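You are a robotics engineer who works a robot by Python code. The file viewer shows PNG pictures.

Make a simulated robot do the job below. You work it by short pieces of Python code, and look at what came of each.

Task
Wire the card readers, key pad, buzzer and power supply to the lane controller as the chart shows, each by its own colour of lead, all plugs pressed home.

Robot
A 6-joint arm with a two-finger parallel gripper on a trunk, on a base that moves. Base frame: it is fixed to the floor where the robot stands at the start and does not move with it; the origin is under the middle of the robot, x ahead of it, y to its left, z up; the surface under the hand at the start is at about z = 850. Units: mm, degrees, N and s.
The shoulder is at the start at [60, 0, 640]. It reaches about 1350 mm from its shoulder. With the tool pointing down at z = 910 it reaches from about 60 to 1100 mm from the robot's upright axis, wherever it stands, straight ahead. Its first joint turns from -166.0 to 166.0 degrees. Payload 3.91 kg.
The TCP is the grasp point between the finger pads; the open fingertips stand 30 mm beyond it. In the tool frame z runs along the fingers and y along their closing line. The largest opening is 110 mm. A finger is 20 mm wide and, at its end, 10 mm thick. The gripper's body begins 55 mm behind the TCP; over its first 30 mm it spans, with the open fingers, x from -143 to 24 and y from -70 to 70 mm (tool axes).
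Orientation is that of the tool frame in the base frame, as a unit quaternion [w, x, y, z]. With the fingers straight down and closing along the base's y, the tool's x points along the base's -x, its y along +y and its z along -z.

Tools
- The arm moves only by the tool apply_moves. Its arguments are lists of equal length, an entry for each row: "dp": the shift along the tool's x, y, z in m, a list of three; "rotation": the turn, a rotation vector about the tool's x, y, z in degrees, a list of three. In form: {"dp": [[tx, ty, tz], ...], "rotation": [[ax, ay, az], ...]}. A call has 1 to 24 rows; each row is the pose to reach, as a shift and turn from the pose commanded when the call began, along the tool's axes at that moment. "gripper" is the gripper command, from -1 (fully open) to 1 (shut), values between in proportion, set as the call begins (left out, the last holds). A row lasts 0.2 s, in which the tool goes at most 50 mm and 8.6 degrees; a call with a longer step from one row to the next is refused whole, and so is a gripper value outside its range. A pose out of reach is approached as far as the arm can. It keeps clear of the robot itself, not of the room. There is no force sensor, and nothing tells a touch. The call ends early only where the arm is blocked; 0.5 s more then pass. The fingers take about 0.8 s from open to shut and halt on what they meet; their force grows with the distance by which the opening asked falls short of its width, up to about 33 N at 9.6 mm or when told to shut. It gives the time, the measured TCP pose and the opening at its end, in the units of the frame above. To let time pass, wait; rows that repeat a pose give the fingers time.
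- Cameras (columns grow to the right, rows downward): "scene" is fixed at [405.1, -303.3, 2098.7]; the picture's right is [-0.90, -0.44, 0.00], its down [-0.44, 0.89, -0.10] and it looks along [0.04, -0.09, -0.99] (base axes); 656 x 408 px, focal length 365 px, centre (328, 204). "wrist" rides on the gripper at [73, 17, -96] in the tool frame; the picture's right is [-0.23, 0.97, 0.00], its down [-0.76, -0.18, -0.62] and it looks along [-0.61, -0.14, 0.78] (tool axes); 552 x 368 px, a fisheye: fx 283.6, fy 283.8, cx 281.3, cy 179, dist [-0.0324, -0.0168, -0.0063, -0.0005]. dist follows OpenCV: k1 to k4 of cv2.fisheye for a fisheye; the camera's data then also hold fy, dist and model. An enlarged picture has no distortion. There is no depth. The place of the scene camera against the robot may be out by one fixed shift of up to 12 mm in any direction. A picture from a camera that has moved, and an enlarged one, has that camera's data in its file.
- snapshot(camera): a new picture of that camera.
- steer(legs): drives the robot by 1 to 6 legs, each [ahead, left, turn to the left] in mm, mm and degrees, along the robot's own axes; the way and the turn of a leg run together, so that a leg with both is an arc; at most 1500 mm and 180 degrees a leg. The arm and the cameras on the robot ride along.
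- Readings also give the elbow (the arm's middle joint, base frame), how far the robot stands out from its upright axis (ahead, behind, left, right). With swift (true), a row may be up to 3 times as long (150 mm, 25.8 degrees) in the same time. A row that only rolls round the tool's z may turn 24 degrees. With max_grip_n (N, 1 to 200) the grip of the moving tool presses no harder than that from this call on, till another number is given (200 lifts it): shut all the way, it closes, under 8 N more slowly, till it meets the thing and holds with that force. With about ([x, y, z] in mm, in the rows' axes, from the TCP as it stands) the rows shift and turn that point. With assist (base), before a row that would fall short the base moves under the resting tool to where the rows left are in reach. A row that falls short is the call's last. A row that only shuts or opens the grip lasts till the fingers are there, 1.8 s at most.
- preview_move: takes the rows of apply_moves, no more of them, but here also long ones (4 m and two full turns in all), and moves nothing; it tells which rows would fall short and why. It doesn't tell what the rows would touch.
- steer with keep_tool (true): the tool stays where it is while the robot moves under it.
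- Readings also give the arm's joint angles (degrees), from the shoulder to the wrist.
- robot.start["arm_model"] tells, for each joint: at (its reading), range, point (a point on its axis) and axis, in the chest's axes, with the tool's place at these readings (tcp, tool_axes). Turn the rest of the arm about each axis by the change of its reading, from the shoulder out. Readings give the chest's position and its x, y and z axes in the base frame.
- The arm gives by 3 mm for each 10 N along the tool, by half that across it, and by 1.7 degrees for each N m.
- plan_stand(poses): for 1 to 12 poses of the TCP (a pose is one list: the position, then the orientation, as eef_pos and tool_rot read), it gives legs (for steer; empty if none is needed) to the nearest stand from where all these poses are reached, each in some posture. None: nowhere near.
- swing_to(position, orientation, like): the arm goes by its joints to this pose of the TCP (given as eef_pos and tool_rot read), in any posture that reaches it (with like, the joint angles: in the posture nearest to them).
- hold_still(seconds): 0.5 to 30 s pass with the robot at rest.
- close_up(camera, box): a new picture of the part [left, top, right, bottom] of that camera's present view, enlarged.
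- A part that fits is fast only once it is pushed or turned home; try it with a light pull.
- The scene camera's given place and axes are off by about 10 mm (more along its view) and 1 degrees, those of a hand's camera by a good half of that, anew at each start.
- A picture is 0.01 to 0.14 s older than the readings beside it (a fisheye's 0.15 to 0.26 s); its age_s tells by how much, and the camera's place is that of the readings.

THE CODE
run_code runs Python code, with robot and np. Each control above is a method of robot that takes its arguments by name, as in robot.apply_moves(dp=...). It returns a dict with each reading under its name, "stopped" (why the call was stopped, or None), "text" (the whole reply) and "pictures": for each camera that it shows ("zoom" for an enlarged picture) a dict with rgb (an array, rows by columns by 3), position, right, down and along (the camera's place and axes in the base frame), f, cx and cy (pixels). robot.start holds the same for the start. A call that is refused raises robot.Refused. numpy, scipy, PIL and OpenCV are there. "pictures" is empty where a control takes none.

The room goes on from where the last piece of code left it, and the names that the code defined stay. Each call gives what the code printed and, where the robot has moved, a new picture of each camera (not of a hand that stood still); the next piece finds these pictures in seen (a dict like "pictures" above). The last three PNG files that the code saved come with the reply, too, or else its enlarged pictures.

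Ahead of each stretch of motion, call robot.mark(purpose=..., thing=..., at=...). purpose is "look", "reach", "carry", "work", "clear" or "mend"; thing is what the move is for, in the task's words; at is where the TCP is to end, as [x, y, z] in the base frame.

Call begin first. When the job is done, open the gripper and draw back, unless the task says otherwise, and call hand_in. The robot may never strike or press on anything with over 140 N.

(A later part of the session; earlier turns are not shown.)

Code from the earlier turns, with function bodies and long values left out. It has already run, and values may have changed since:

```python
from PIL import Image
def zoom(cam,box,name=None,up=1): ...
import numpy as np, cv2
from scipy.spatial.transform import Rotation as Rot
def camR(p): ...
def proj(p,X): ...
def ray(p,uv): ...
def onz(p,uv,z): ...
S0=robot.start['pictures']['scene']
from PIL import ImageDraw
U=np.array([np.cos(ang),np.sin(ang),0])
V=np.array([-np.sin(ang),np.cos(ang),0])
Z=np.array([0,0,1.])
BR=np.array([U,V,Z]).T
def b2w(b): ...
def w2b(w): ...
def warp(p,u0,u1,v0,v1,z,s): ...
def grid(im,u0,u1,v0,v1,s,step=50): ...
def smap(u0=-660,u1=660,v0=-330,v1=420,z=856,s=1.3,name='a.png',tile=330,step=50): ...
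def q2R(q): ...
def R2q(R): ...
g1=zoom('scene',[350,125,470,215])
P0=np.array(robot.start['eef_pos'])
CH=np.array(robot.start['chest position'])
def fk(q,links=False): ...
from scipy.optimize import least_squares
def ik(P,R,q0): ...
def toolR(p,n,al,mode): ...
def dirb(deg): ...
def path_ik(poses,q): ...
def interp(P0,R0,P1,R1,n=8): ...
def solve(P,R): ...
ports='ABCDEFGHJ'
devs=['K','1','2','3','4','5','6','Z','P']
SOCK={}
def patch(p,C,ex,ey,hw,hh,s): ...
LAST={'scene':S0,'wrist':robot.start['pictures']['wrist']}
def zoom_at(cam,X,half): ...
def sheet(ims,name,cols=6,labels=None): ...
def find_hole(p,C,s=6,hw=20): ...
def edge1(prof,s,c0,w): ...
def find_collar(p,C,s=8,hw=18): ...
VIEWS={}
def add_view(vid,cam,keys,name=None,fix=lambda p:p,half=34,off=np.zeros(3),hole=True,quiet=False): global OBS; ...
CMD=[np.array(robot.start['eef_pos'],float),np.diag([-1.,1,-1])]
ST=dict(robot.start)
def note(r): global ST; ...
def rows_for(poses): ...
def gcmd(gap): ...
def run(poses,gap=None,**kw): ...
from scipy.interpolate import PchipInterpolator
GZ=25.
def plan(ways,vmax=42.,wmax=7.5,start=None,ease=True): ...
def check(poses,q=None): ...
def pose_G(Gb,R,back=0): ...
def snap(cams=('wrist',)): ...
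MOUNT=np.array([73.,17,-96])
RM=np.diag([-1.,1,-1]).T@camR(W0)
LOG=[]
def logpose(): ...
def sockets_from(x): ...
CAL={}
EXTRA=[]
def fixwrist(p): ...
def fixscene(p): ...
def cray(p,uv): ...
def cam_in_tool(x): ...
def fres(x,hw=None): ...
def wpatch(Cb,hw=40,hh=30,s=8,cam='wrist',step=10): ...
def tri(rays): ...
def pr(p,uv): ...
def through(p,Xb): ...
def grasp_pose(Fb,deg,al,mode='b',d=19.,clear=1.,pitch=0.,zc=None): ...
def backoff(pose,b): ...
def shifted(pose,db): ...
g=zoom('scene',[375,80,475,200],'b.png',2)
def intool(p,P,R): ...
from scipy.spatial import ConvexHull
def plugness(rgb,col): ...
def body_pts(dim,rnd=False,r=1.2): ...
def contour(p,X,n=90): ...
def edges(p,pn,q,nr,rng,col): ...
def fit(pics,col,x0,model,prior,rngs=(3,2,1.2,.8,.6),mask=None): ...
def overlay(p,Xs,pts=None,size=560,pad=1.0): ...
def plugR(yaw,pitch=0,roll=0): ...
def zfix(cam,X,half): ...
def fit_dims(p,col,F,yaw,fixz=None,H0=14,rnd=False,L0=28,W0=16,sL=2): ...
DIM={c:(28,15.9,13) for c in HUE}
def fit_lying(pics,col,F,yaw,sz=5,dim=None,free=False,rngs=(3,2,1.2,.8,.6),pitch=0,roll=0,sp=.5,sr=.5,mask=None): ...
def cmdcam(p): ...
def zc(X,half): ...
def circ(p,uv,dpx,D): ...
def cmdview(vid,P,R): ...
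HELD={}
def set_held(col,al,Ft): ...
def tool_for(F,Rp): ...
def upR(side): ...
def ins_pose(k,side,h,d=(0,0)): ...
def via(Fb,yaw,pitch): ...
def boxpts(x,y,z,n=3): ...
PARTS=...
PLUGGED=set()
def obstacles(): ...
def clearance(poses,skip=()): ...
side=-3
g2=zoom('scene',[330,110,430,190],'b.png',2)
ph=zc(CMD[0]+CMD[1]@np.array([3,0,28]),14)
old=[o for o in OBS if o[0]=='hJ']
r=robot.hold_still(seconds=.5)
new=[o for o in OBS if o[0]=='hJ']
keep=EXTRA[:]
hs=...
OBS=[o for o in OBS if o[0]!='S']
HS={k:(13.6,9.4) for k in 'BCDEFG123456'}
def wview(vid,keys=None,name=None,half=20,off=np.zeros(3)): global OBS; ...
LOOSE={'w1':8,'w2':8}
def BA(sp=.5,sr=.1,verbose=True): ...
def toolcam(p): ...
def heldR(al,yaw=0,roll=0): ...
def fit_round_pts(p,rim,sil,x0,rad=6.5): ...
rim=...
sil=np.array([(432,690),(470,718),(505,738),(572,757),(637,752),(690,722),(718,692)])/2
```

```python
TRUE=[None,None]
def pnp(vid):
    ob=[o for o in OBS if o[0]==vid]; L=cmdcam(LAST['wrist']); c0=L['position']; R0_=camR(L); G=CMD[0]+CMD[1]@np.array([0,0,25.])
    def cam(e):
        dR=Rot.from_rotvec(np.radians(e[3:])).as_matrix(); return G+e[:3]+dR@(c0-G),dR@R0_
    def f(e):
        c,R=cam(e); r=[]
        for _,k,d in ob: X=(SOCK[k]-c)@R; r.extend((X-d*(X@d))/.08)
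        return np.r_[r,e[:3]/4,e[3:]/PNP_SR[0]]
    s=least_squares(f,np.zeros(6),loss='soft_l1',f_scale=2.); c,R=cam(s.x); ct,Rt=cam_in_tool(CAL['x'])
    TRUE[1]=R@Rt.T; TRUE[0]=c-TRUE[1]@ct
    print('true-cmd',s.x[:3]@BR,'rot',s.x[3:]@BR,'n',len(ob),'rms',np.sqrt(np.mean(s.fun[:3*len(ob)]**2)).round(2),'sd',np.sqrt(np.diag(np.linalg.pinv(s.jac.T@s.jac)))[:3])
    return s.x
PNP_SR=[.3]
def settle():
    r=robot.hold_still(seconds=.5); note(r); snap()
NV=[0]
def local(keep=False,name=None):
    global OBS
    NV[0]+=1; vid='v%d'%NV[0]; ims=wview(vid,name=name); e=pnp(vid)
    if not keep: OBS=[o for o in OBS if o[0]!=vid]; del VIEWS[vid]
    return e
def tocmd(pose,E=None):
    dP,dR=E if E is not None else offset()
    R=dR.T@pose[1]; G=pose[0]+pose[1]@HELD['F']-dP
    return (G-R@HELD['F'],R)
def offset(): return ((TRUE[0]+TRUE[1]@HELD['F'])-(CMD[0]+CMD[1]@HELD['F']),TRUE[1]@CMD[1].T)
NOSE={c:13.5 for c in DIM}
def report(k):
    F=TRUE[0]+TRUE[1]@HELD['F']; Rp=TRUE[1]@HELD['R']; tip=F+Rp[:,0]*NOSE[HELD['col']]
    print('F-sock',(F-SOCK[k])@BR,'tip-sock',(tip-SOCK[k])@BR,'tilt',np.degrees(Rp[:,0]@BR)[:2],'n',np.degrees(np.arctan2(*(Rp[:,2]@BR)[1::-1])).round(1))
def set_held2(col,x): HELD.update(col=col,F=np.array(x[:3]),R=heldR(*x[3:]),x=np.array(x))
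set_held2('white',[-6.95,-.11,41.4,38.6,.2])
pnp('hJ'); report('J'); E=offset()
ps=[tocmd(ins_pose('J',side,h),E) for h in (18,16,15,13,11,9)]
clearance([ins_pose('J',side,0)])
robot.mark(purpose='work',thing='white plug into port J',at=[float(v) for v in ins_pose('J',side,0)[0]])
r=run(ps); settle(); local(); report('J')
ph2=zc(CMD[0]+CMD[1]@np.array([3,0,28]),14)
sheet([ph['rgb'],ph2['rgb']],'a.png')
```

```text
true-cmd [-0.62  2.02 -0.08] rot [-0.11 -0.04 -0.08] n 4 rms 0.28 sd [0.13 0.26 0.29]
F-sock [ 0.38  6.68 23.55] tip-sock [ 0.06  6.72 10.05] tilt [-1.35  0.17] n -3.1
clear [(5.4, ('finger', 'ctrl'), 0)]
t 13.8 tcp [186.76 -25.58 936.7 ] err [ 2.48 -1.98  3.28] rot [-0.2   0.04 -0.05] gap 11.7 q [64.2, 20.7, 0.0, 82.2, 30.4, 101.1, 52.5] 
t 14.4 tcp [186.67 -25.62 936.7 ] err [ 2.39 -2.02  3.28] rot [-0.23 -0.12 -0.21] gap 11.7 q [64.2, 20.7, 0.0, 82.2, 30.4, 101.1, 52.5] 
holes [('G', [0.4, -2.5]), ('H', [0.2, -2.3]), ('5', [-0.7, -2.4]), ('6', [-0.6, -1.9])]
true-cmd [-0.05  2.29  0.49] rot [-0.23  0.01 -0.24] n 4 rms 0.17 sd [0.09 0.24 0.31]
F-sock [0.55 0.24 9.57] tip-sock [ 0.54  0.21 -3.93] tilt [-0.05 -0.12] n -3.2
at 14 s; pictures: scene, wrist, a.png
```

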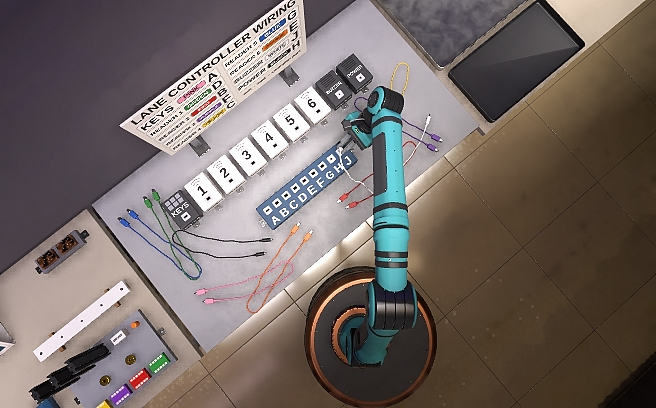

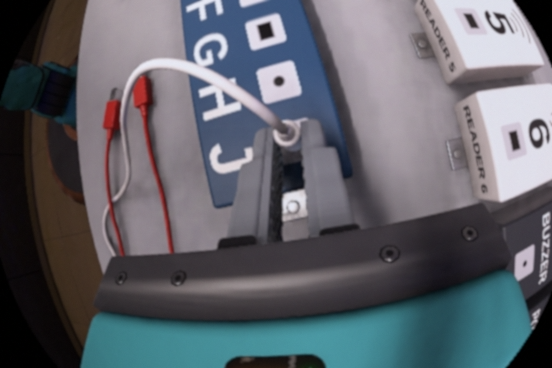

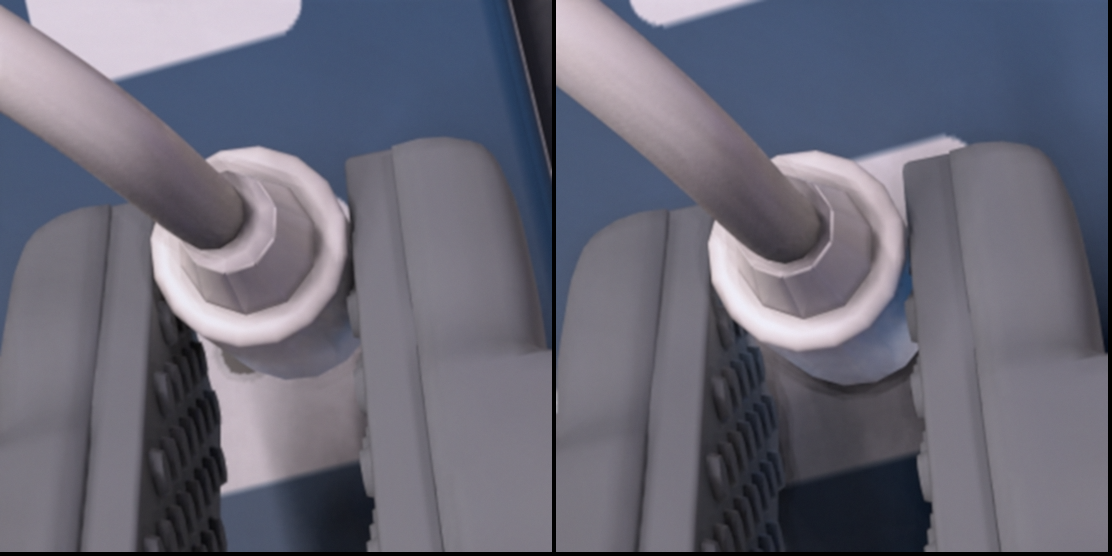

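```python
def press_pose(k,side,h,E):
    # aim past the seat; the arm gives more along the tool than across, so lean the aim to keep the force upright
    pose=tocmd(ins_pose(k,side,max(h,0)),E)
    if h<0:
        z=pose[1][:,2]; C=.15*np.eye(3)+.15*np.outer(z,z); d=C@Z; pose=(pose[0]+d/d[2]*h,pose[1])
    return pose
E=offset()
r=run([press_pose('J',side,h,E) for h in (6,3,0,-2,-4)]); settle(); local(); report('J')
def handpic(half=14):
    c,R=cam_in_tool(CAL['x']); X=CMD[0]+CMD[1]@(HELD['F']-HELD['R'][:,0]*18)
    return zc(X,half)
ph3=zc(CMD[0]+CMD[1]@np.array([3,0,28]),14)
sheet([ph2['rgb'],ph3['rgb']],'a.png')
```

```text
t 15.6 tcp [185.11 -25.33 930.7 ] err [ 2.62 -1.52 10.84] rot [ 0.26 -0.09  0.12] gap 11.7 q [64.2, 20.8, 0.0, 82.8, 30.3, 100.2, 51.4] 
t 16.1 tcp [185.2  -25.28 930.7 ] err [ 2.72 -1.48 10.84] rot [ 0.26 -0.09  0.12] gap 11.7 q [64.1, 20.9, 0.0, 82.7, 30.4, 100.3, 51.5] 
holes [('G', [2.9, -1.8]), ('H', [1.2, -1.8]), ('5', [2.6, -9.2]), ('6', [-1.8, -9.3])]
true-cmd [1.55 2.31 7.09] rot [ 0.19 -0.07  0.04] n 4 rms 0.29 sd [0.08 0.23 0.3 ]
F-sock [0.42 0.18 2.6 ] tip-sock [  0.44   0.28 -10.9 ] tilt [0.08 0.42] n -2.7
at 16 s; pictures: scene, wrist, a.png
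```

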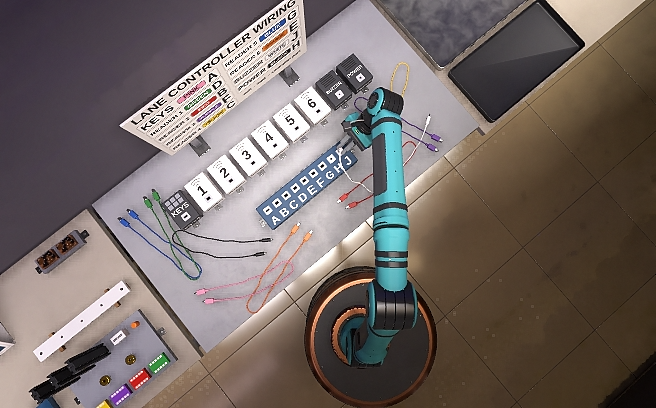

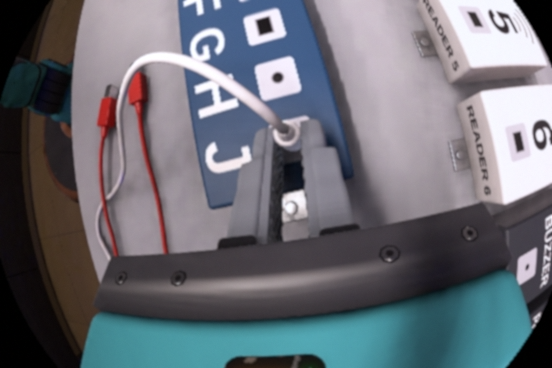

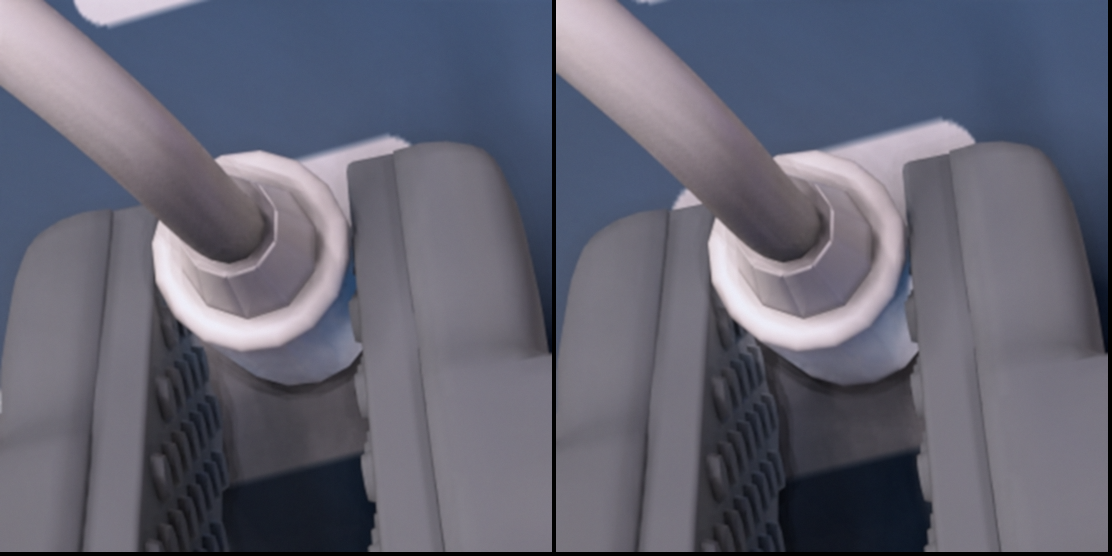

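```python
r=run([press_pose('J',side,h,E) for h in (0,3,4.6)]); settle(); local(); report('J')
ph4=zc(CMD[0]+CMD[1]@np.array([3,0,28]),14)
sheet([ph3['rgb'],ph4['rgb']],'a.png')
p=zfix('scene',SOCK['J']+Z*10,45); Image.fromarray(p['rgb']).resize((1312,816),Image.LANCZOS).save('b.png')
```

```text
t 16.8 tcp [185.08 -25.01 930.7 ] err [ 1.38 -1.14  2.24] rot [-0.09 -0.29  0.28] gap 11.7 q [64.1, 20.8, 0.0, 82.7, 30.0, 100.4, 51.6] 
t 17.3 tcp [184.95 -24.96 930.8 ] err [ 1.25 -1.09  2.34] rot [-0.06 -0.44  0.27] gap 11.7 q [64.0, 20.8, 0.0, 82.7, 29.9, 100.3, 51.6] 
holes [('G', [-1.7, -2.4]), ('H', [-1.1, -2.5]), ('5', [-1.1, -0.2]), ('6', [0.3, -1.1])]
true-cmd [ 0.24  2.55 -1.53] rot [-0.12 -0.33  0.17] n 4 rms 0.18 sd [0.08 0.23 0.3 ]
F-sock [0.39 0.26 2.55] tip-sock [  0.47   0.28 -10.95] tilt [0.34 0.1 ] n -2.6
at 17 s; pictures: scene, wrist, a.png, b.png
```

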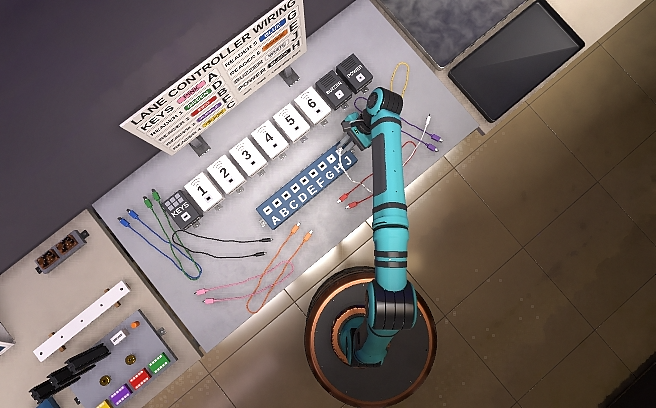

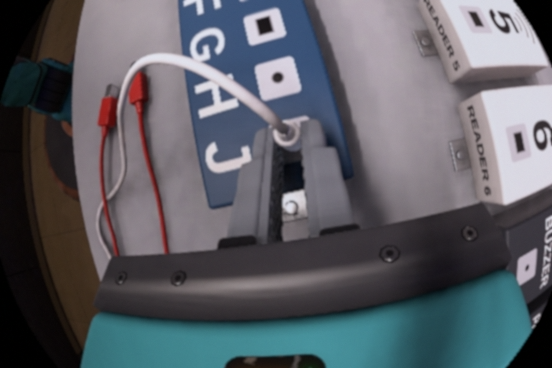

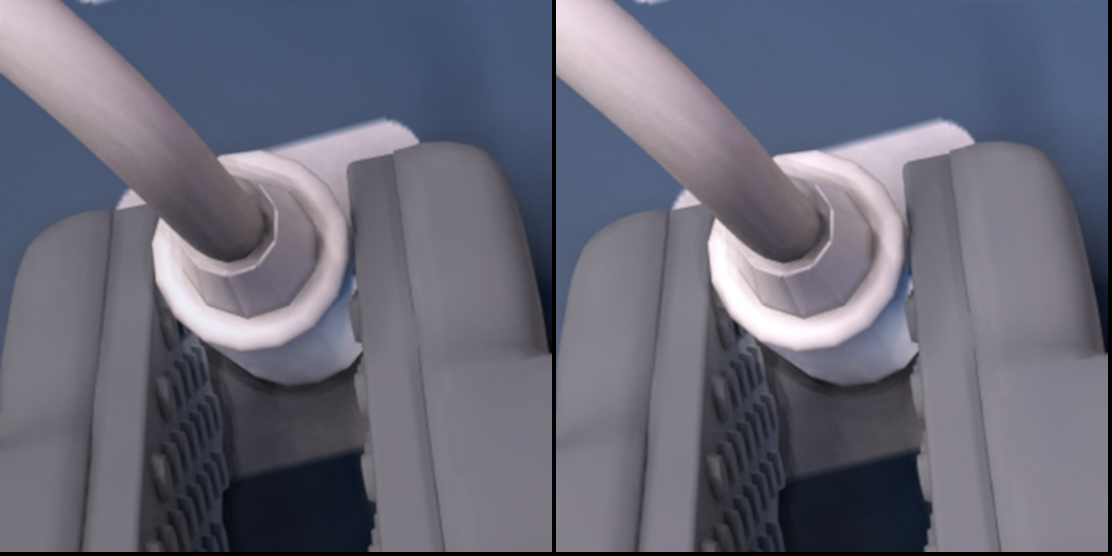

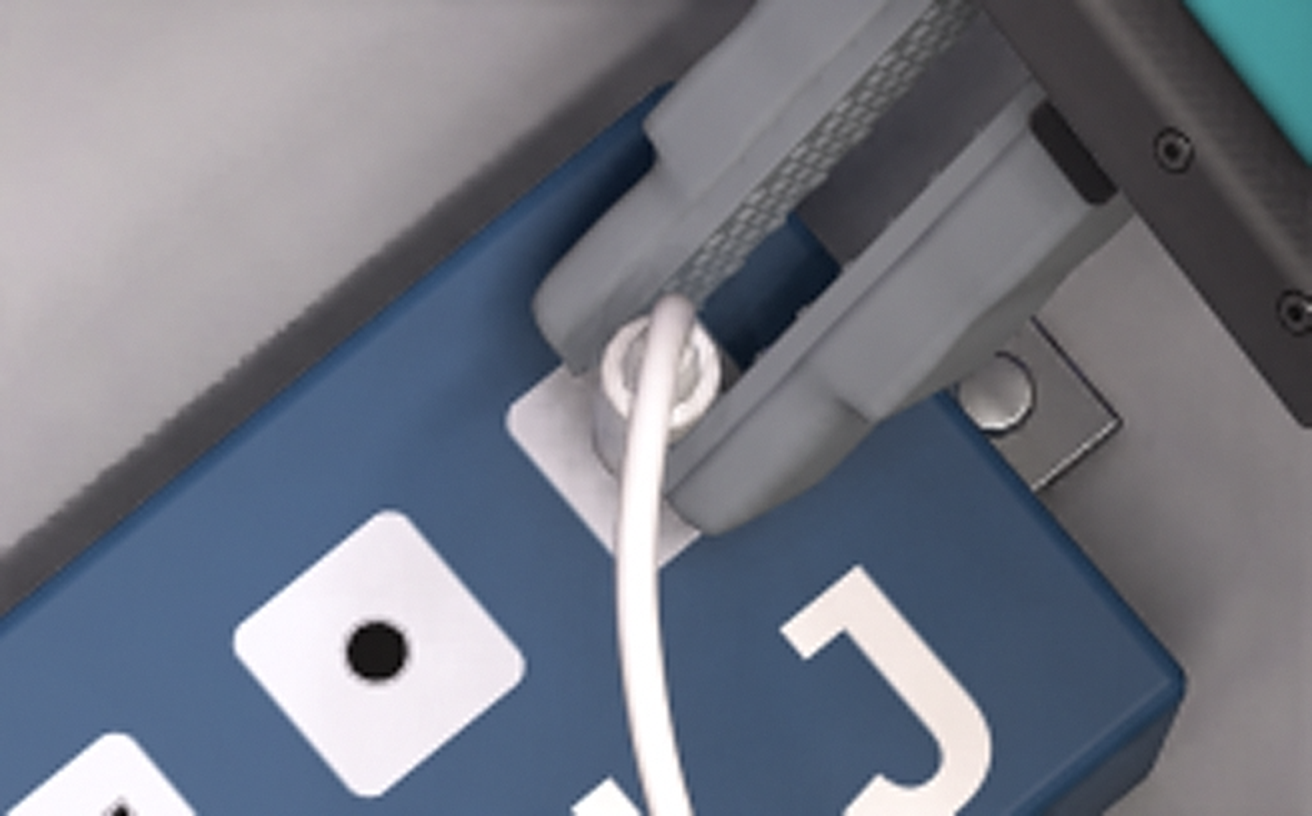

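```python
PLUGGED.add('J'); DONE=[('white','J')]
# refine housing geometry with the newer scene calibration
def refix(p,old):  return p
ga=intool(fixscene(g1),P0,np.diag([-1.,1,-1])); gb=intool(fixscene(g),*LOG[2][:2])
for nm,a,b in (('top edge y-',(385,163),(760,190)),('top edge y+',(300,360),(640,126)),('far y+',(215,380),(662,58)),('far y-',(300,203),(788,125)),('near y+',(370,428),(603,172)),('near y-',(472,213),(735,238)),('lens',(228,295),(733,62))):
    X,e=tri([pr(ga,np.array(a)/2),pr(gb,np.array(b)/2)]); print(nm,X,e)
CH0=CH.copy()
def standq(du,dv,poses):
    global CH
    CH=CH0+U*du+V*dv; out=[]
    for nm,(P,R) in poses.items():
        q,e=solve(P,R); out.append('%s:%d/%d/%d%s'%(nm,q[4],q[5],q[6],'!' if e>1 else ''))
    CH=CH0.copy(); print(du,dv,' '.join(out))
keepH=dict(HELD); set_held('red',34,[-8,0,45])
poses=dict(YU=grasp_pose([288,-88],215,34),YL=grasp_pose([312,-120],215,34),PL=grasp_pose([440,-220],-71,34),WL=grasp_pose([503,-116],29,40),red=grasp_pose([62,-145],180,34),
  s4L=ins_pose('4',180,0),s4R=ins_pose('4',0,0),CL=ins_pose('C',180,0),FR=ins_pose('F',0,0),s3L=ins_pose('3',180,0),s3R=ins_pose('3',0,0),s2L=ins_pose('2',180,0),BL=ins_pose('B',180,0),Z=ins_pose('Z',-40,0))
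for du in (0,200,300,400,500,600):
    for dv in (0,60): standq(du,dv,poses)
HELD.update(keepH)
```

```text
top edge y- [-124.99  -32.62 -106.08] [2.1, 2.1]
top edge y+ [-122.17   26.06  -97.26] [1.6, 1.6]
far y+ [-140.3    31.5   -56.85] [2.4, 2.4]
far y- [-139.48  -30.98  -50.78] [5.1, 5.1]
near y+ [-95.12  31.29 -90.49] [3.6, 3.6]
near y- [-96.27 -35.75 -91.49] [2.7, 2.7]
lens [-147.7     2.14  -38.5 ] [2.8, 2.8]
0 0 YU:11/130/-166 YL:9/130/-169 PL:-47/99/123 WL:-28/16/34 red:38/103/-138 s4L:-35/75/-86 s4R:30/94/64 CL:-35/75/-78 FR:28/93/55 s3L:-34/79/-80 s3R:32/89/69 s2L:-33/83/-75 BL:-34/77/-76 Z:34/85/86
0 60 YU:8/128/-170 YL:5/128/-173 PL:-48/95/123 WL:-19/13/23 red:35/104/-142 s4L:-35/73/-85 s4R:30/92/62 CL:-35/74/-78 FR:27/93/52 s3L:-34/77/-79 s3R:32/88/66 s2L:-33/82/-73 BL:-34/76/-75 Z:34/84/82
200 0 YU:19/119/-157 YL:17/120/-160 PL:-40/102/135 WL:-54/21/67 red:46/92/-131 s4L:-33/84/-75 s4R:33/84/74 CL:-32/85/-65 FR:32/83/66 s3L:-32/88/-70 s3R:34/80/79 s2L:-31/93/-65 BL:-31/87/-62 Z:34/73/91
200 60 YU:17/118/-161 YL:14/118/-164 PL:-42/99/134 WL:129/-18/-118 red:44/94/-133 s4L:-33/82/-73 s4R:33/83/72 CL:-31/85/-63 FR:32/83/65 s3L:-32/87/-67 s3R:34/78/78 s2L:-30/91/-62 BL:-30/87/-60 Z:35/73/88
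300 0 YU:24/115/-153 YL:22/115/-155 PL:-35/105/141 WL:-59/28/78 red:51/86/-126 s4L:-32/88/-69 s4R:34/80/79 CL:-30/89/-59 FR:34/78/73 s3L:-31/93/-65 s3R:35/76/85 s2L:-29/98/-62 BL:-29/91/-57 Z:35/68/95
300 60 YU:22/114/-156 YL:19/114/-158 PL:-37/103/140 WL:-57/25/74 red:50/88/-127 s4L:-32/87/-67 s4R:34/78/78 CL:-29/89/-56 FR:34/78/72 s3L:-30/91/-62 s3R:35/74/84 s2L:-29/96/-58 BL:-28/91/-54 Z:35/68/92
400 0 YU:29/111/-147 YL:27/111/-150 PL:-29/108/148 WL:-61/36/86 red:56/79/-120 s4L:-31/93/-65 s4R:35/76/85 CL:-28/94/-54 FR:35/73/80 s3L:-29/98/-61 s3R:34/73/92 s2L:-28/104/-59 BL:-27/96/-52 Z:34/63/101
400 60 YU:27/110/-150 YL:25/110/-153 PL:-30/106/147 WL:-59/35/83 red:56/79/-121 s4L:-30/92/-62 s4R:35/74/84 CL:-27/94/-51 FR:35/73/80 s3L:-29/96/-58 s3R:35/70/91 s2L:-27/102/-55 BL:-26/95/-49 Z:35/62/98
500 0 YU:35/106/-142 YL:33/107/-144 PL:-22/111/156 WL:119/-46/-85 red:61/70/-115 s4L:-29/99/-61 s4R:34/72/92 CL:-26/99/-50 FR:36/68/88 s3L:-28/105/-59 s3R:34/70/98 s2L:-28/113/-58 BL:-25/101/-48 Z:33/58/107
500 60 YU:33/105/-144 YL:31/106/-146 PL:-23/110/155 WL:120/-46/-87 red:61/70/-115 s4L:-29/97/-58 s4R:35/70/91 CL:-24/98/-46 FR:36/67/88 s3L:-27/102/-55 s3R:34/67/98 s2L:-26/109/-53 BL:-24/100/-45 Z:34/57/106
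600 0 YU:40/101/-136 YL:38/102/-138 PL:-15/113/164 WL:120/-56/-78 red:65/62/-111 s4L:-28/105/-59 s4R:34/70/98 CL:-24/104/-47 FR:35/64/95 s3L:-28/113/-58 s3R:33/68/105 s2L:-31/127/-63! BL:-24/107/-46 Z:31/54/115
600 60 YU:39/100/-138 YL:38/101/-140 PL:-14/113/164 WL:121/-58/-78 red:65/60/-110 s4L:-27/102/-55 s4R:34/67/98 CL:-23/103/-43 FR:35/62/96 s3L:-26/109/-53 s3R:33/65/105 s2L:-27/119/-53 BL:-22/105/-42 Z:32/53/114
at 17 s; pictures: none, as the robot has not moved
```

```python
def plan_j(ways,**k): return plan(ways,**k)
def rollz(R,deg): return Rot.from_rotvec(Z*np.radians(deg)).as_matrix()@R
def toolpose(Gb,xdir,tilt):
    """fingertip at Gb; camera side toward bench heading xdir; tilt>0: bulge up (grasp), <0: bulge down (plug-in)"""
    p=-dirb(xdir); R=toolR(p,Z,90-tilt,'b'); return pose_G(Gb,R)
cur=tuple(CMD); b1=backoff(cur,45)
ways=[b1,toolpose([245,-45,975],150,-18),toolpose([290,-70,985],95,8),toolpose([322,-62,960],38,32)]
ps=[backoff(cur,0)]+plan(ways); Q=check(ps); clearance(ps[2:]); print(len(ps))
print(Q[:,4:7].round(0).T)
```

```text
qmin [63. 16.  0. 58. -7. 87. 52.  0.] qmax [ 67.  32.   0.  82.  30. 121. 190.   0.] maxstep [2. 2. 0. 4. 3. 4. 7. 0.]
clear []
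25
[[ 30.  30.  30.  28.  25.  22.  19.  16.  13.   9.   6.   4.   1.  -2.  -4.  -6.  -7.  -7.  -7.  -6.  -5.  -2.   0.   4.   5.]
 [100. 102. 105. 101.  97.  93.  90.  88.  88.  87.  87.  88.  89.  90.  92.  94.  97. 100. 103. 107. 111. 114. 117. 120. 121.]
 [ 52.  52.  54.  58.  63.  68.  74.  81.  88.  95. 102. 109. 116. 123. 130. 137. 144. 150. 156. 162. 168. 174. 180. 187. 190.]]
at 17 s; pictures: none, as the robot has not moved
```

```python
ways=[b1,toolpose([240,-40,970],215,-20),toolpose([290,-55,975],305,0),toolpose([335,-55,955],380,20)]
ps=plan(ways,wmax=8.3); Q=check(ps); clearance(ps[1:]); print(len(ps))
assert np.abs(Q[:,5]).max()<113 and np.abs(Q[:,6]).max()<170
robot.mark(purpose='clear',thing='white plug in port J',at=[float(v) for v in b1[0]])
r=run([press_pose('J',side,2.6,E)],gap=28)
robot.mark(purpose='reach',thing='yellow lead, first plug',at=[float(v) for v in poses['YU'][0]])
r=run(ps)
r=robot.steer(legs=[[float(450*U[0]),float(450*U[1]),0]],keep_tool=True); note(r); print(r['text'])
settle()
```

```text
qmin [  61.   17.    0.   63.   -3.   86. -154.    0.] qmax [ 69.  28.   0.  80.  30. 109.  52.   0.] maxstep [1. 2. 0. 5. 5. 4. 9. 0.]
clear []
28
t 17.9 tcp [183.3  -25.92 926.7 ] err [-0.4  -2.05  0.24] rot [ 0.22 -0.02  0.31] gap 27.6 q [64.1, 20.7, 0.0, 83.1, 30.3, 100.2, 51.3] 
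Traceback (most recent call last):
  File "code39", line 8, in <module>
    r=run(ps)
  File "code12", line 63, in run
    r=robot.apply_moves(**a)
Refused: row 17 steps farther than a row can; nothing moved
at 18 s; pictures: scene, wrist
```

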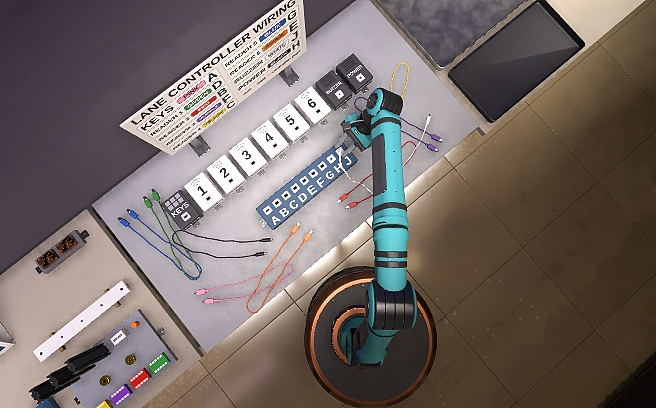

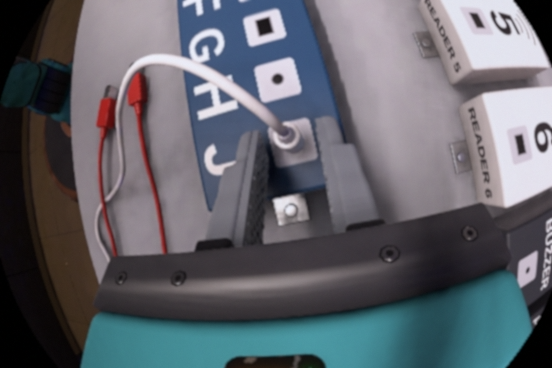

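```python
dp,ro=rows_for(ps[:24]); ro=np.array(ro)
print(np.linalg.norm(np.diff(ro,axis=0),axis=1).round(1)); print(np.array([np.degrees(Rot.from_matrix(a[1].T@b[1]).magnitude()) for a,b in zip(ps,ps[1:])]).round(1))
def run(poses,gap=None,**kw):
    poses=list(poses)
    while poses:
        n=min(24,len(poses)); dp,ro=rows_for(poses[:n])
        ro_=np.vstack([np.zeros(3),ro]); bad=np.where(np.linalg.norm(np.diff(ro_,axis=0),axis=1)>STEPLIM[0])[0]
        if len(bad): n=max(1,bad[0])
        ch=poses[:n]; poses=poses[n:]; a=dict(dp=dp[:n],rotation=ro[:n]); a.update(kw)
        if gap is not None: a['gripper']=gcmd(gap)
        r=robot.apply_moves(**a)
        CMD[0]=ch[-1][0].copy(); CMD[1]=ch[-1][1].copy()
        note(r)
        if r['stopped']: print(r['text']); raise RuntimeError('stopped')
    return r
STEPLIM=[8.55]
ps=plan(ways,wmax=7.9); dp,ro=rows_for(ps[:24]); print(len(ps),np.linalg.norm(np.diff(np.array(ro),axis=0),axis=1).round(1))
```

```text
[2.8 8.6 7.8 8.1 8.2 8.2 8.6 7.8 8.4 8.2 8.4 8.5 7.9 8.3 8.1 8.8 8.3 8.1 8.8 8.7 8.6 9.1 9.7]
[2.8 8.6 7.8 8.1 8.2 8.2 8.5 7.8 8.3 8.1 8.4 8.4 7.8 8.3 8.  8.7 8.1 7.9 8.4 8.2 7.9 8.2 8.6 8.3 8.  8.2 3.8]
29 [2.5 7.7 8.3 8.1 7.6 7.7 7.9 8.2 7.7 8.1 7.7 8.5 7.9 7.8 8.2 7.9 7.6 8.2 8.2 8.4 8.8 8.1 9.2]
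at 18 s; pictures: none, as the robot has not moved
```

```python
def plan(ways,vmax=45.,wmax=8.3,start=None,ease=True):
    W=[tuple(start or CMD)]+list(ways); N=4000
    G=np.array([P+R[:,2]*GZ for P,R in W]); Rs=Rot.from_matrix([R for P,R in W])
    d=[max(np.linalg.norm(G[i+1]-G[i])/vmax,np.degrees((Rs[i+1]*Rs[i].inv()).magnitude())/wmax,1e-3) for i in range(len(W)-1)]
    t=np.r_[0,np.cumsum(d)]; tt=np.linspace(0,t[-1],N)
    if len(W)==2:
        g=G[0]+(G[1]-G[0])*(tt/t[-1])[:,None]; rr=Rot.from_rotvec((Rs[1]*Rs[0].inv()).as_rotvec()*(tt/t[-1])[:,None])*Rs[0]
    else:
        g=PchipInterpolator(t,G@BR)(tt)@BR.T; qs=Rs.as_quat()
        for i in range(1,len(qs)):
            if qs[i]@qs[i-1]<0: qs[i]*=-1
        rr=Rot.from_quat(PchipInterpolator(t,qs)(tt))
    M=rr.as_matrix(); P=g-M[:,:,2]*GZ
    c=np.r_[0,np.cumsum(np.maximum(np.linalg.norm(np.diff(P,axis=0),axis=1)/vmax,np.degrees((rr[1:]*rr[:-1].inv()).magnitude())/wmax)+1e-9)]
    L=c[-1]; n=max(1,int(np.ceil(L+(1.0 if (ease and L>1) else 0))))
    w=np.ones(n)
    if ease and n>=3: w[0]=w[-1]=.5
    s=np.cumsum(w)/w.sum()*L; idx=np.clip(np.searchsorted(c,s-1e-9),0,N-1); idx[-1]=N-1
    return [(P[i],M[i]) for i in idx]
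STEPLIM[0]=30
ps=plan(ways); print(len(ps)); r=run(ps)
r=robot.steer(legs=[[float(450*U[0]),float(450*U[1]),0]],keep_tool=True); note(r); print(r['text'])
settle()
```

```text
28
t 23.4 tcp [325.61 -56.44 990.8 ] err [ 0.83 -1.2   1.56] rot [-0.18  0.04  0.32] gap 27.6 q [68.2, 21.8, 0.0, 70.6, 8.7, 95.1, -126.7] 
t 24.6 tcp [342.79 -54.69 979.9 ] err [-0.25 -2.61  1.41] rot [-0.04 -0.14 -0.2 ] gap 27.6 q [69.0, 27.3, 0.0, 64.2, 8.7, 106.2, -153.7] 
t 34.1 tcp [343.19 -51.66 980.  ] err [0.15 0.41 1.51] rot [ 0.05 -0.2  -0.29] gap 27.6 q [38.8, 3.8, 0.0, 96.6, 16.3, 91.1, -125.8] 
t: 34.1
eef_pos: [379.4, -740.6, 980.0]
tool_rot: [0.126, -0.67, 0.723, 0.117]
finger_gap: 27.6
joint angles: [38.8, 3.8, 0.0, 96.6, 16.3, 91.1, -125.8]
elbow: [-51.1, -463.8, 1230.3]
robot x, y, heading: [-180.2, -410.3, 0.1]
stands out: [617.0, 305.0, 305.0, 468.0]
chest position: [-119.5, -412.4, 639.0]
chest axes: [[1.0, 0.0001, -0.0028], [0.0, 1.0, 0.0014], [0.0028, -0.0014, 1.0]]
t 34.6 tcp [343.28 -51.62 979.9 ] err [0.24 0.45 1.41] rot [-0.15 -0.1  -0.19] gap 27.6 q [38.8, 3.8, 0.0, 96.6, 16.3, 91.1, -125.9]
at 35 s; pictures: scene, wrist
```

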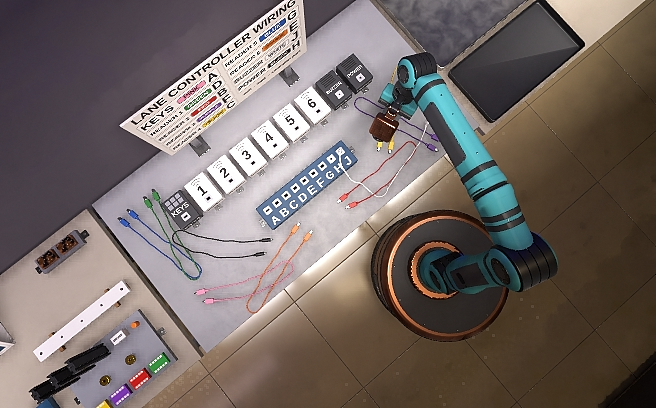

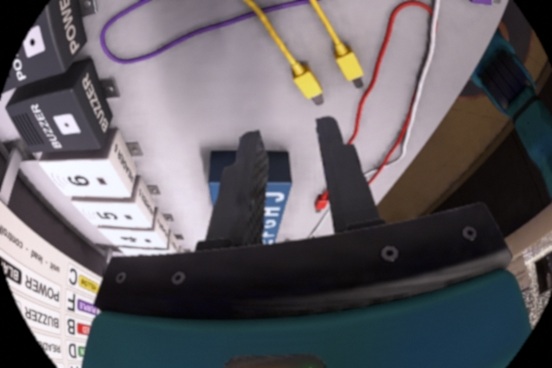

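```python
CH=np.array(ST['chest position']); 
CMD[0]=CMD[0]+V*2.5
local(name='a.png')
g3=zfix('scene',CMD[0]+CMD[1]@np.array([-90,0,-70]),95); g3pose=(CMD[0].copy(),CMD[1].copy())
Image.fromarray(g3['rgb']).resize((1312,816),Image.LANCZOS).save('b.png')
ims=[]
for F in ([288,-88,852.8],[312,-120,852.8]):
    for rg in [(5,3,2,1.2,.8,.6)]:
        x,o=fit_lying([zc(b2w(F)+14*dirb(35),30)],'yellow',F,215,sz=2,rngs=rg); ims+=o
sheet(ims,'c.png')
```

```text
holes [('6', [-5.9, -3.0]), ('Z', [-6.3, -1.7]), ('P', [-6.7, -0.3])]
true-cmd [4.47 0.66 0.28] rot [ 0.01  0.09 -0.72] n 3 rms 0.16 sd [0.42 0.46 1.03]
yellow [285.26 -91.98 850.73 217.59   0.13   0.15  28.    15.9   13.  ] [81] 75 0.03 sd [0.56 0.25 0.7  0.28 0.48 0.42]
yellow [ 311.43 -122.69  852.46  218.35    0.48    0.01   28.     15.9    13.  ] [81] 71 0.09 sd [0.49 0.36 0.7  0.28 0.48 0.46]
at 35 s; pictures: a.png, b.png, c.png
```

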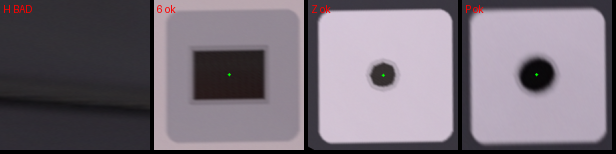

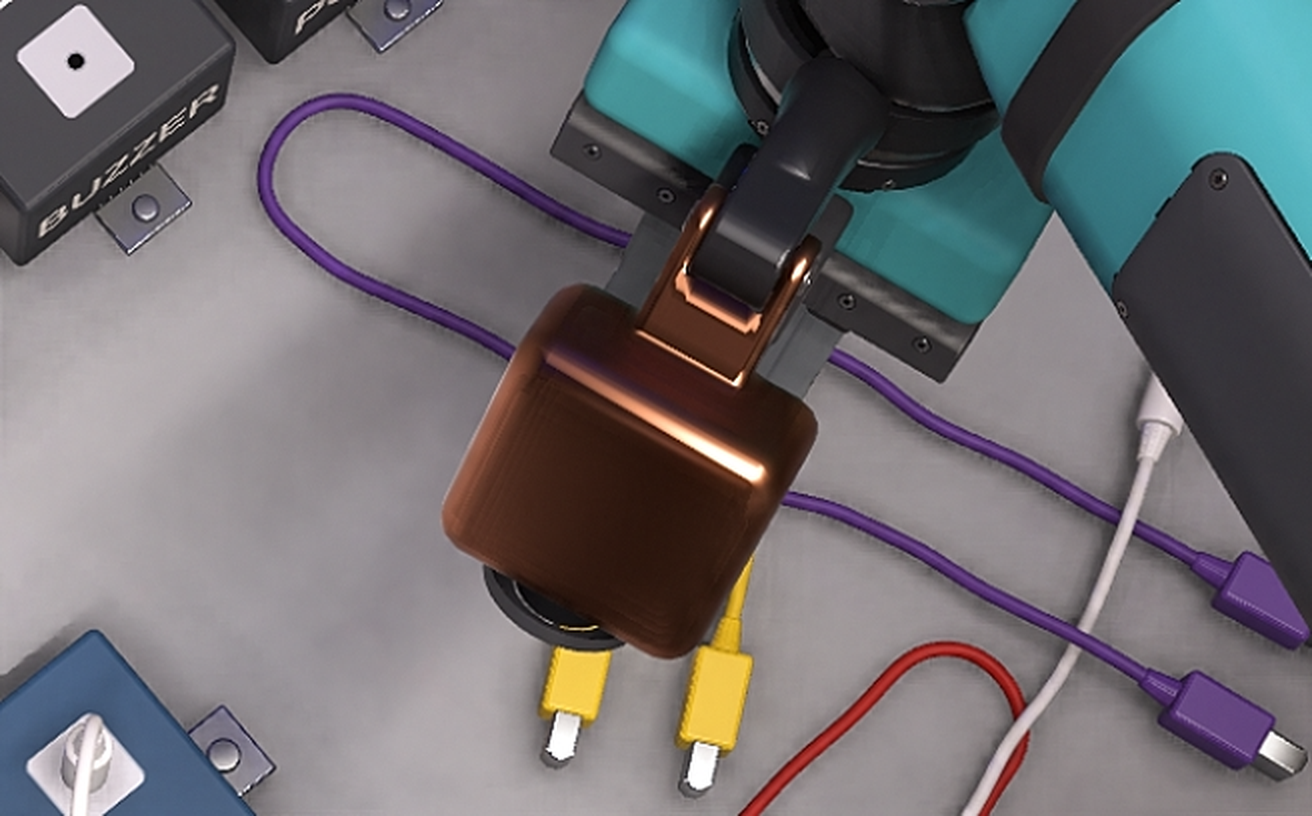

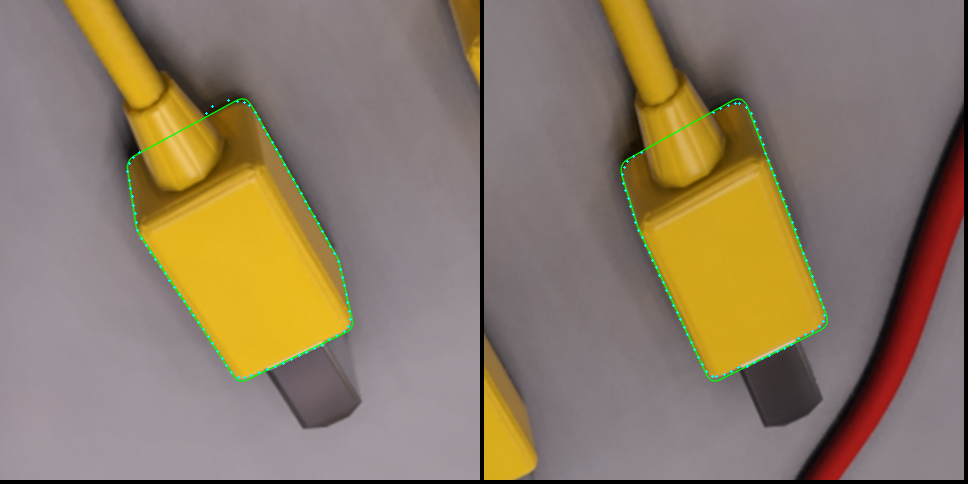

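```python
gc=intool(g3,*g3pose)
def anchor(p,uv,X):
    d=ray(p,np.array(uv)/2)[0]; v=np.array(X)-p['position']; sh=v-d*(v@d); q=dict(p); q['position']=p['position']+sh; print('shift',sh,'view dir',d); return q
gb2=anchor(gb,(597,306),(-24,0,-55)); gc2=anchor(gc,(746.5,266),(-24,0,-55))
for p,a,b in ((gb2,(493,252),(702,360)),(gc2,(553,152),(940,380))):
    for uv in (a,b):
        d=ray(p,np.array(uv)/2)[0]; print(p['position']+d*(-55-p['position'][2])/d[2],end=' ')
    print()
d=ray(ga,np.array([552,648])/2)[0]; print('g1 rail',ga['position']+d*(-55-ga['position'][2])/d[2],d)
for nm,a,b,c in (('far',(257,291),(725,88),(560,605)),('lens',(226,285),(737,60),(540,636)),('hl',(342,262),(701,157),(655,417)),('back',(421,320),(669,207),(700,349))):
    X,e=tri([pr(gb2,np.array(b)/2),pr(gc2,np.array(c)/2)]); X3,e3=tri([pr(ga,np.array(a)/2),pr(gb2,np.array(b)/2),pr(gc2,np.array(c)/2)]); print(nm,X,e,X3,e3)
```

```text
shift [-2.12  3.28  1.13] view dir [ 0.38 -0.07  0.92]
shift [-1.6  -1.2   1.46] view dir [ 0.68 -0.01  0.73]
[-23.73  56.27 -55.  ] [-24.5  -56.46 -55.  ] 
[-22.88 -55.76 -55.  ] [-25.12  55.49 -55.  ] 
g1 rail [-20.38  60.47 -55.  ] [ 0.13 -0.2   0.97]
far [-141.54    2.18  -53.4 ] [0.9, 0.9] [-141.66    2.62  -53.16] [1.0, 1.4, 0.5]
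lens [-155.81    3.13  -57.56] [0.3, 0.3] [-151.58    3.53  -49.83] [1.7, 2.0, 1.6]
hl [-129.54   -0.04 -113.11] [0.8, 0.8] [-125.72   -0.2  -107.28] [1.0, 2.0, 1.1]
back [-102.27    0.51 -109.12] [1.1, 1.1] [ -98.28    1.29 -102.39] [2.3, 2.7, 1.3]
at 35 s; pictures: none, as the robot has not moved
```

```python
Lh=[L for L in LOG if abs(w2b(L[0])[2]-947.5)<1.5][0]
gd=intool(fixscene(g2),Lh[0],Lh[1]); gd=anchor(gd,((475+253)/2,(385+100)/2),(24,0,-55))
c,Rc=cam_in_tool(CAL['x'])
im=Image.fromarray(g2['rgb']).crop((110,10,270,110)).resize((1280,800),Image.LANCZOS); d=ImageDraw.Draw(im)
for cc,col in ((c,(0,255,0)),):
    for dz in (0,-20):
        q=(proj(gd,cc+np.array([[12,12,dz],[12,-12,dz],[-12,-12,dz],[-12,12,dz],[12,12,dz]])@Rc.T)-[110,10])*8
        d.line([tuple(v) for v in q],fill=col if dz==0 else (255,255,0))
im.save('a.png')
```

```text
shift [0.8  0.22 1.02] view dir [-0.79  0.19  0.58]
at 35 s; pictures: a.png
```

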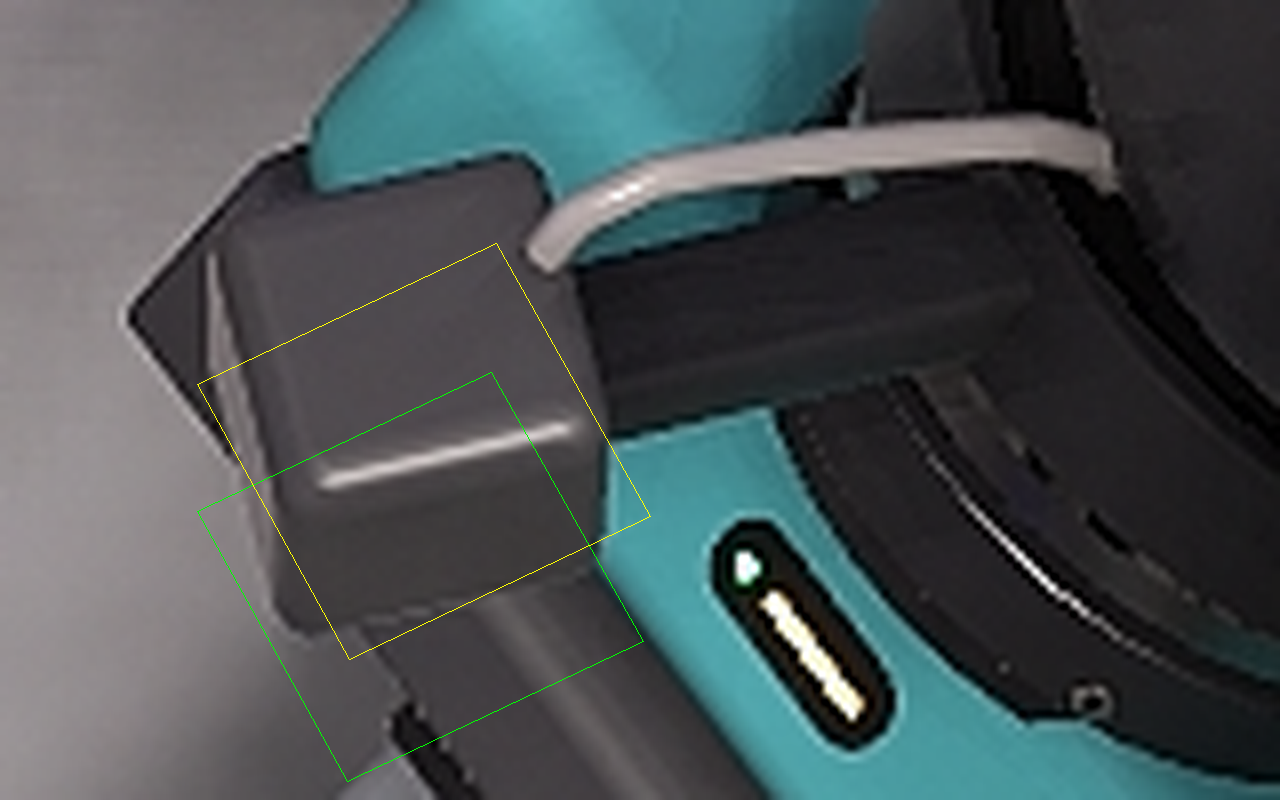

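```python
PARTS['cam']=np.array([73.,17,-96])+boxpts((-12,12),(-12,12),(-28,-6))@RM.T
PARTS['bulge']=np.array([[x,y,z] for x,z in((-143,-53),(-128,-48),(-114,-42),(-127,-110),(-100,-103)) for y in np.linspace(-33,33,7)]+[[-154,0,-55]])
TZ=845.6
def go(ways,gap=None,skip=(),n0=0,**k):
    ps=plan(ways,**k); Q=check(ps); clearance(ps[n0:],skip)
    assert np.abs(Q[:,5]).max()<114.5 and np.abs(Q[:,6]).max()<171 and Q[:,7].max()<1 and np.abs(Q[:,4]).max()<160, 'joint limit'
    return run(ps,gap)
def pregrasp(gp): return shifted(backoff(gp,32),[0,0,14])
AL=34.5
gp=grasp_pose([286,-92],217.5,AL,d=23.5,clear=.8)
robot.mark(purpose='reach',thing='yellow lead, first plug',at=[float(v) for v in gp[0]])
go([pregrasp(gp)],gap=28); settle()
x,o=fit_lying([zc(b2w([286,-92,852])+14*dirb(37),26)],'yellow',[286,-92,852],217.5,sz=2,rngs=(4,3,2,1.2,.8,.6))
x2,o2=fit_lying([zc(b2w([311,-123,852])+14*dirb(37),26)],'yellow',[311,-123,852],218,sz=2,rngs=(4,3,2,1.2,.8,.6))
sheet(o+o2,'a.png')
```

```text
qmin [  40.    5.    0.   96.   18.   93. -146.    0.] qmax [  42.   16.    0.   97.   30.  114. -128.    0.] maxstep [1. 3. 0. 0. 4. 5. 4. 0.]
clear []
t 36.2 tcp [341.29 -52.07 911.9 ] err [ 0.6  -2.04  8.14] rot [ 1.56 -2.78 -1.74] gap 27.6 q [42.3, 14.5, 0.0, 97.4, 29.8, 111.4, -144.0] 
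t 36.7 tcp [341.58 -52.49 911.7 ] err [ 0.9  -2.45  7.94] rot [ 1.56 -2.78 -1.74] gap 27.6 q [42.3, 14.5, 0.0, 97.4, 29.8, 111.4, -144.0] 
yellow [283.75 -95.07 850.26 219.26  -0.6   -0.07  28.    15.9   13.  ] [73] 69 0.06 sd [0.84 0.62 0.23 0.3  0.39 0.41]
yellow [ 309.31 -125.71  850.06  219.94   -0.42   -0.13   28.     15.9    13.  ] [71] 69 0.05 sd [0.72 0.68 0.22 0.29 0.39 0.4 ]
at 37 s; pictures: scene, wrist, a.png
```

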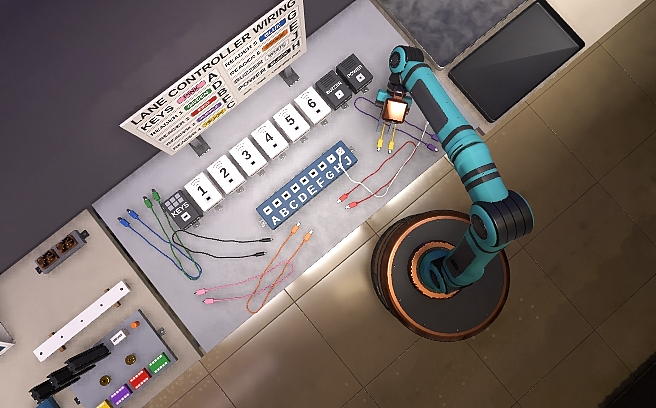

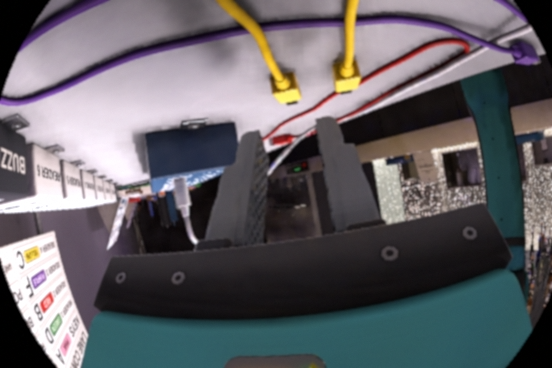

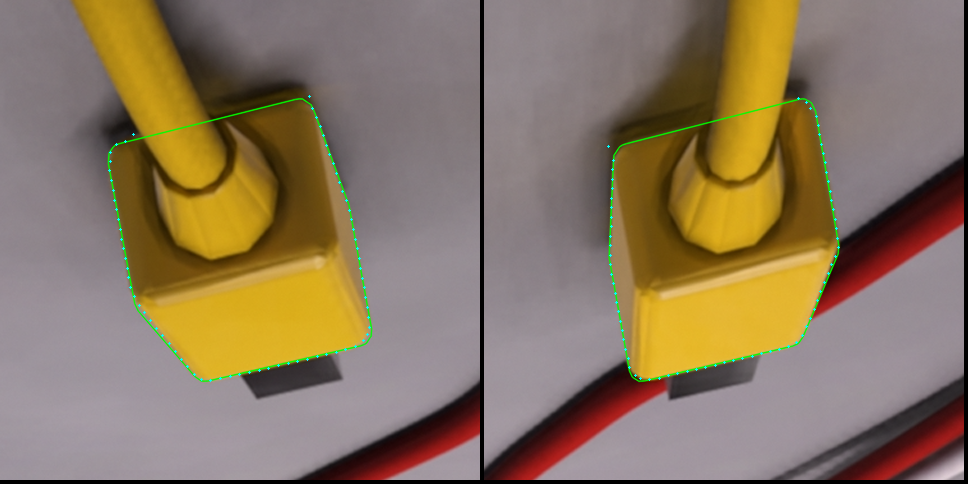

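```python
print(ST['text'])
dp,ro=rows_for([tuple(CMD)]); print(robot.preview_move(dp=dp,rotation=ro)['text'])
dp,ro=rows_for([gp]); print(robot.preview_move(dp=dp,rotation=ro)['text'])
p=zoom('wrist',[160,165,205,210],'a.png',1.5)
print(ik(gp[0],gp[1],ST['joint angles']), ik(*CMD,ST['joint angles']))
```

```text
t: 36.7
eef_pos: [379.3, -738.8, 911.7]
tool_rot: [-0.276, 0.695, -0.568, -0.344]
finger_gap: 27.6
joint angles: [42.3, 14.5, 0.0, 97.4, 29.8, 111.4, -144.0]
elbow: [19.9, -538.8, 1203.2]
robot x, y, heading: [-180.1, -410.2, 0.1]
stands out: [657.0, 305.0, 305.0, 559.0]
chest position: [-119.1, -412.7, 639.0]
chest axes: [[1.0, 0.0, -0.0033], [0.0, 1.0, 0.0021], [0.0033, -0.0021, 1.0]]
every row is in reach
every row is in reach
(array([  41.07,   15.51,    0.  ,  101.88,   30.53,  109.59, -146.83]), np.float64(5.025476318272054e-13)) (array([  42.27,   16.37,    0.  ,   97.09,   30.43,  113.52, -145.69]), np.float64(2.1101688043839098e-13))
at 37 s; pictures: scene, wrist, a.png
```

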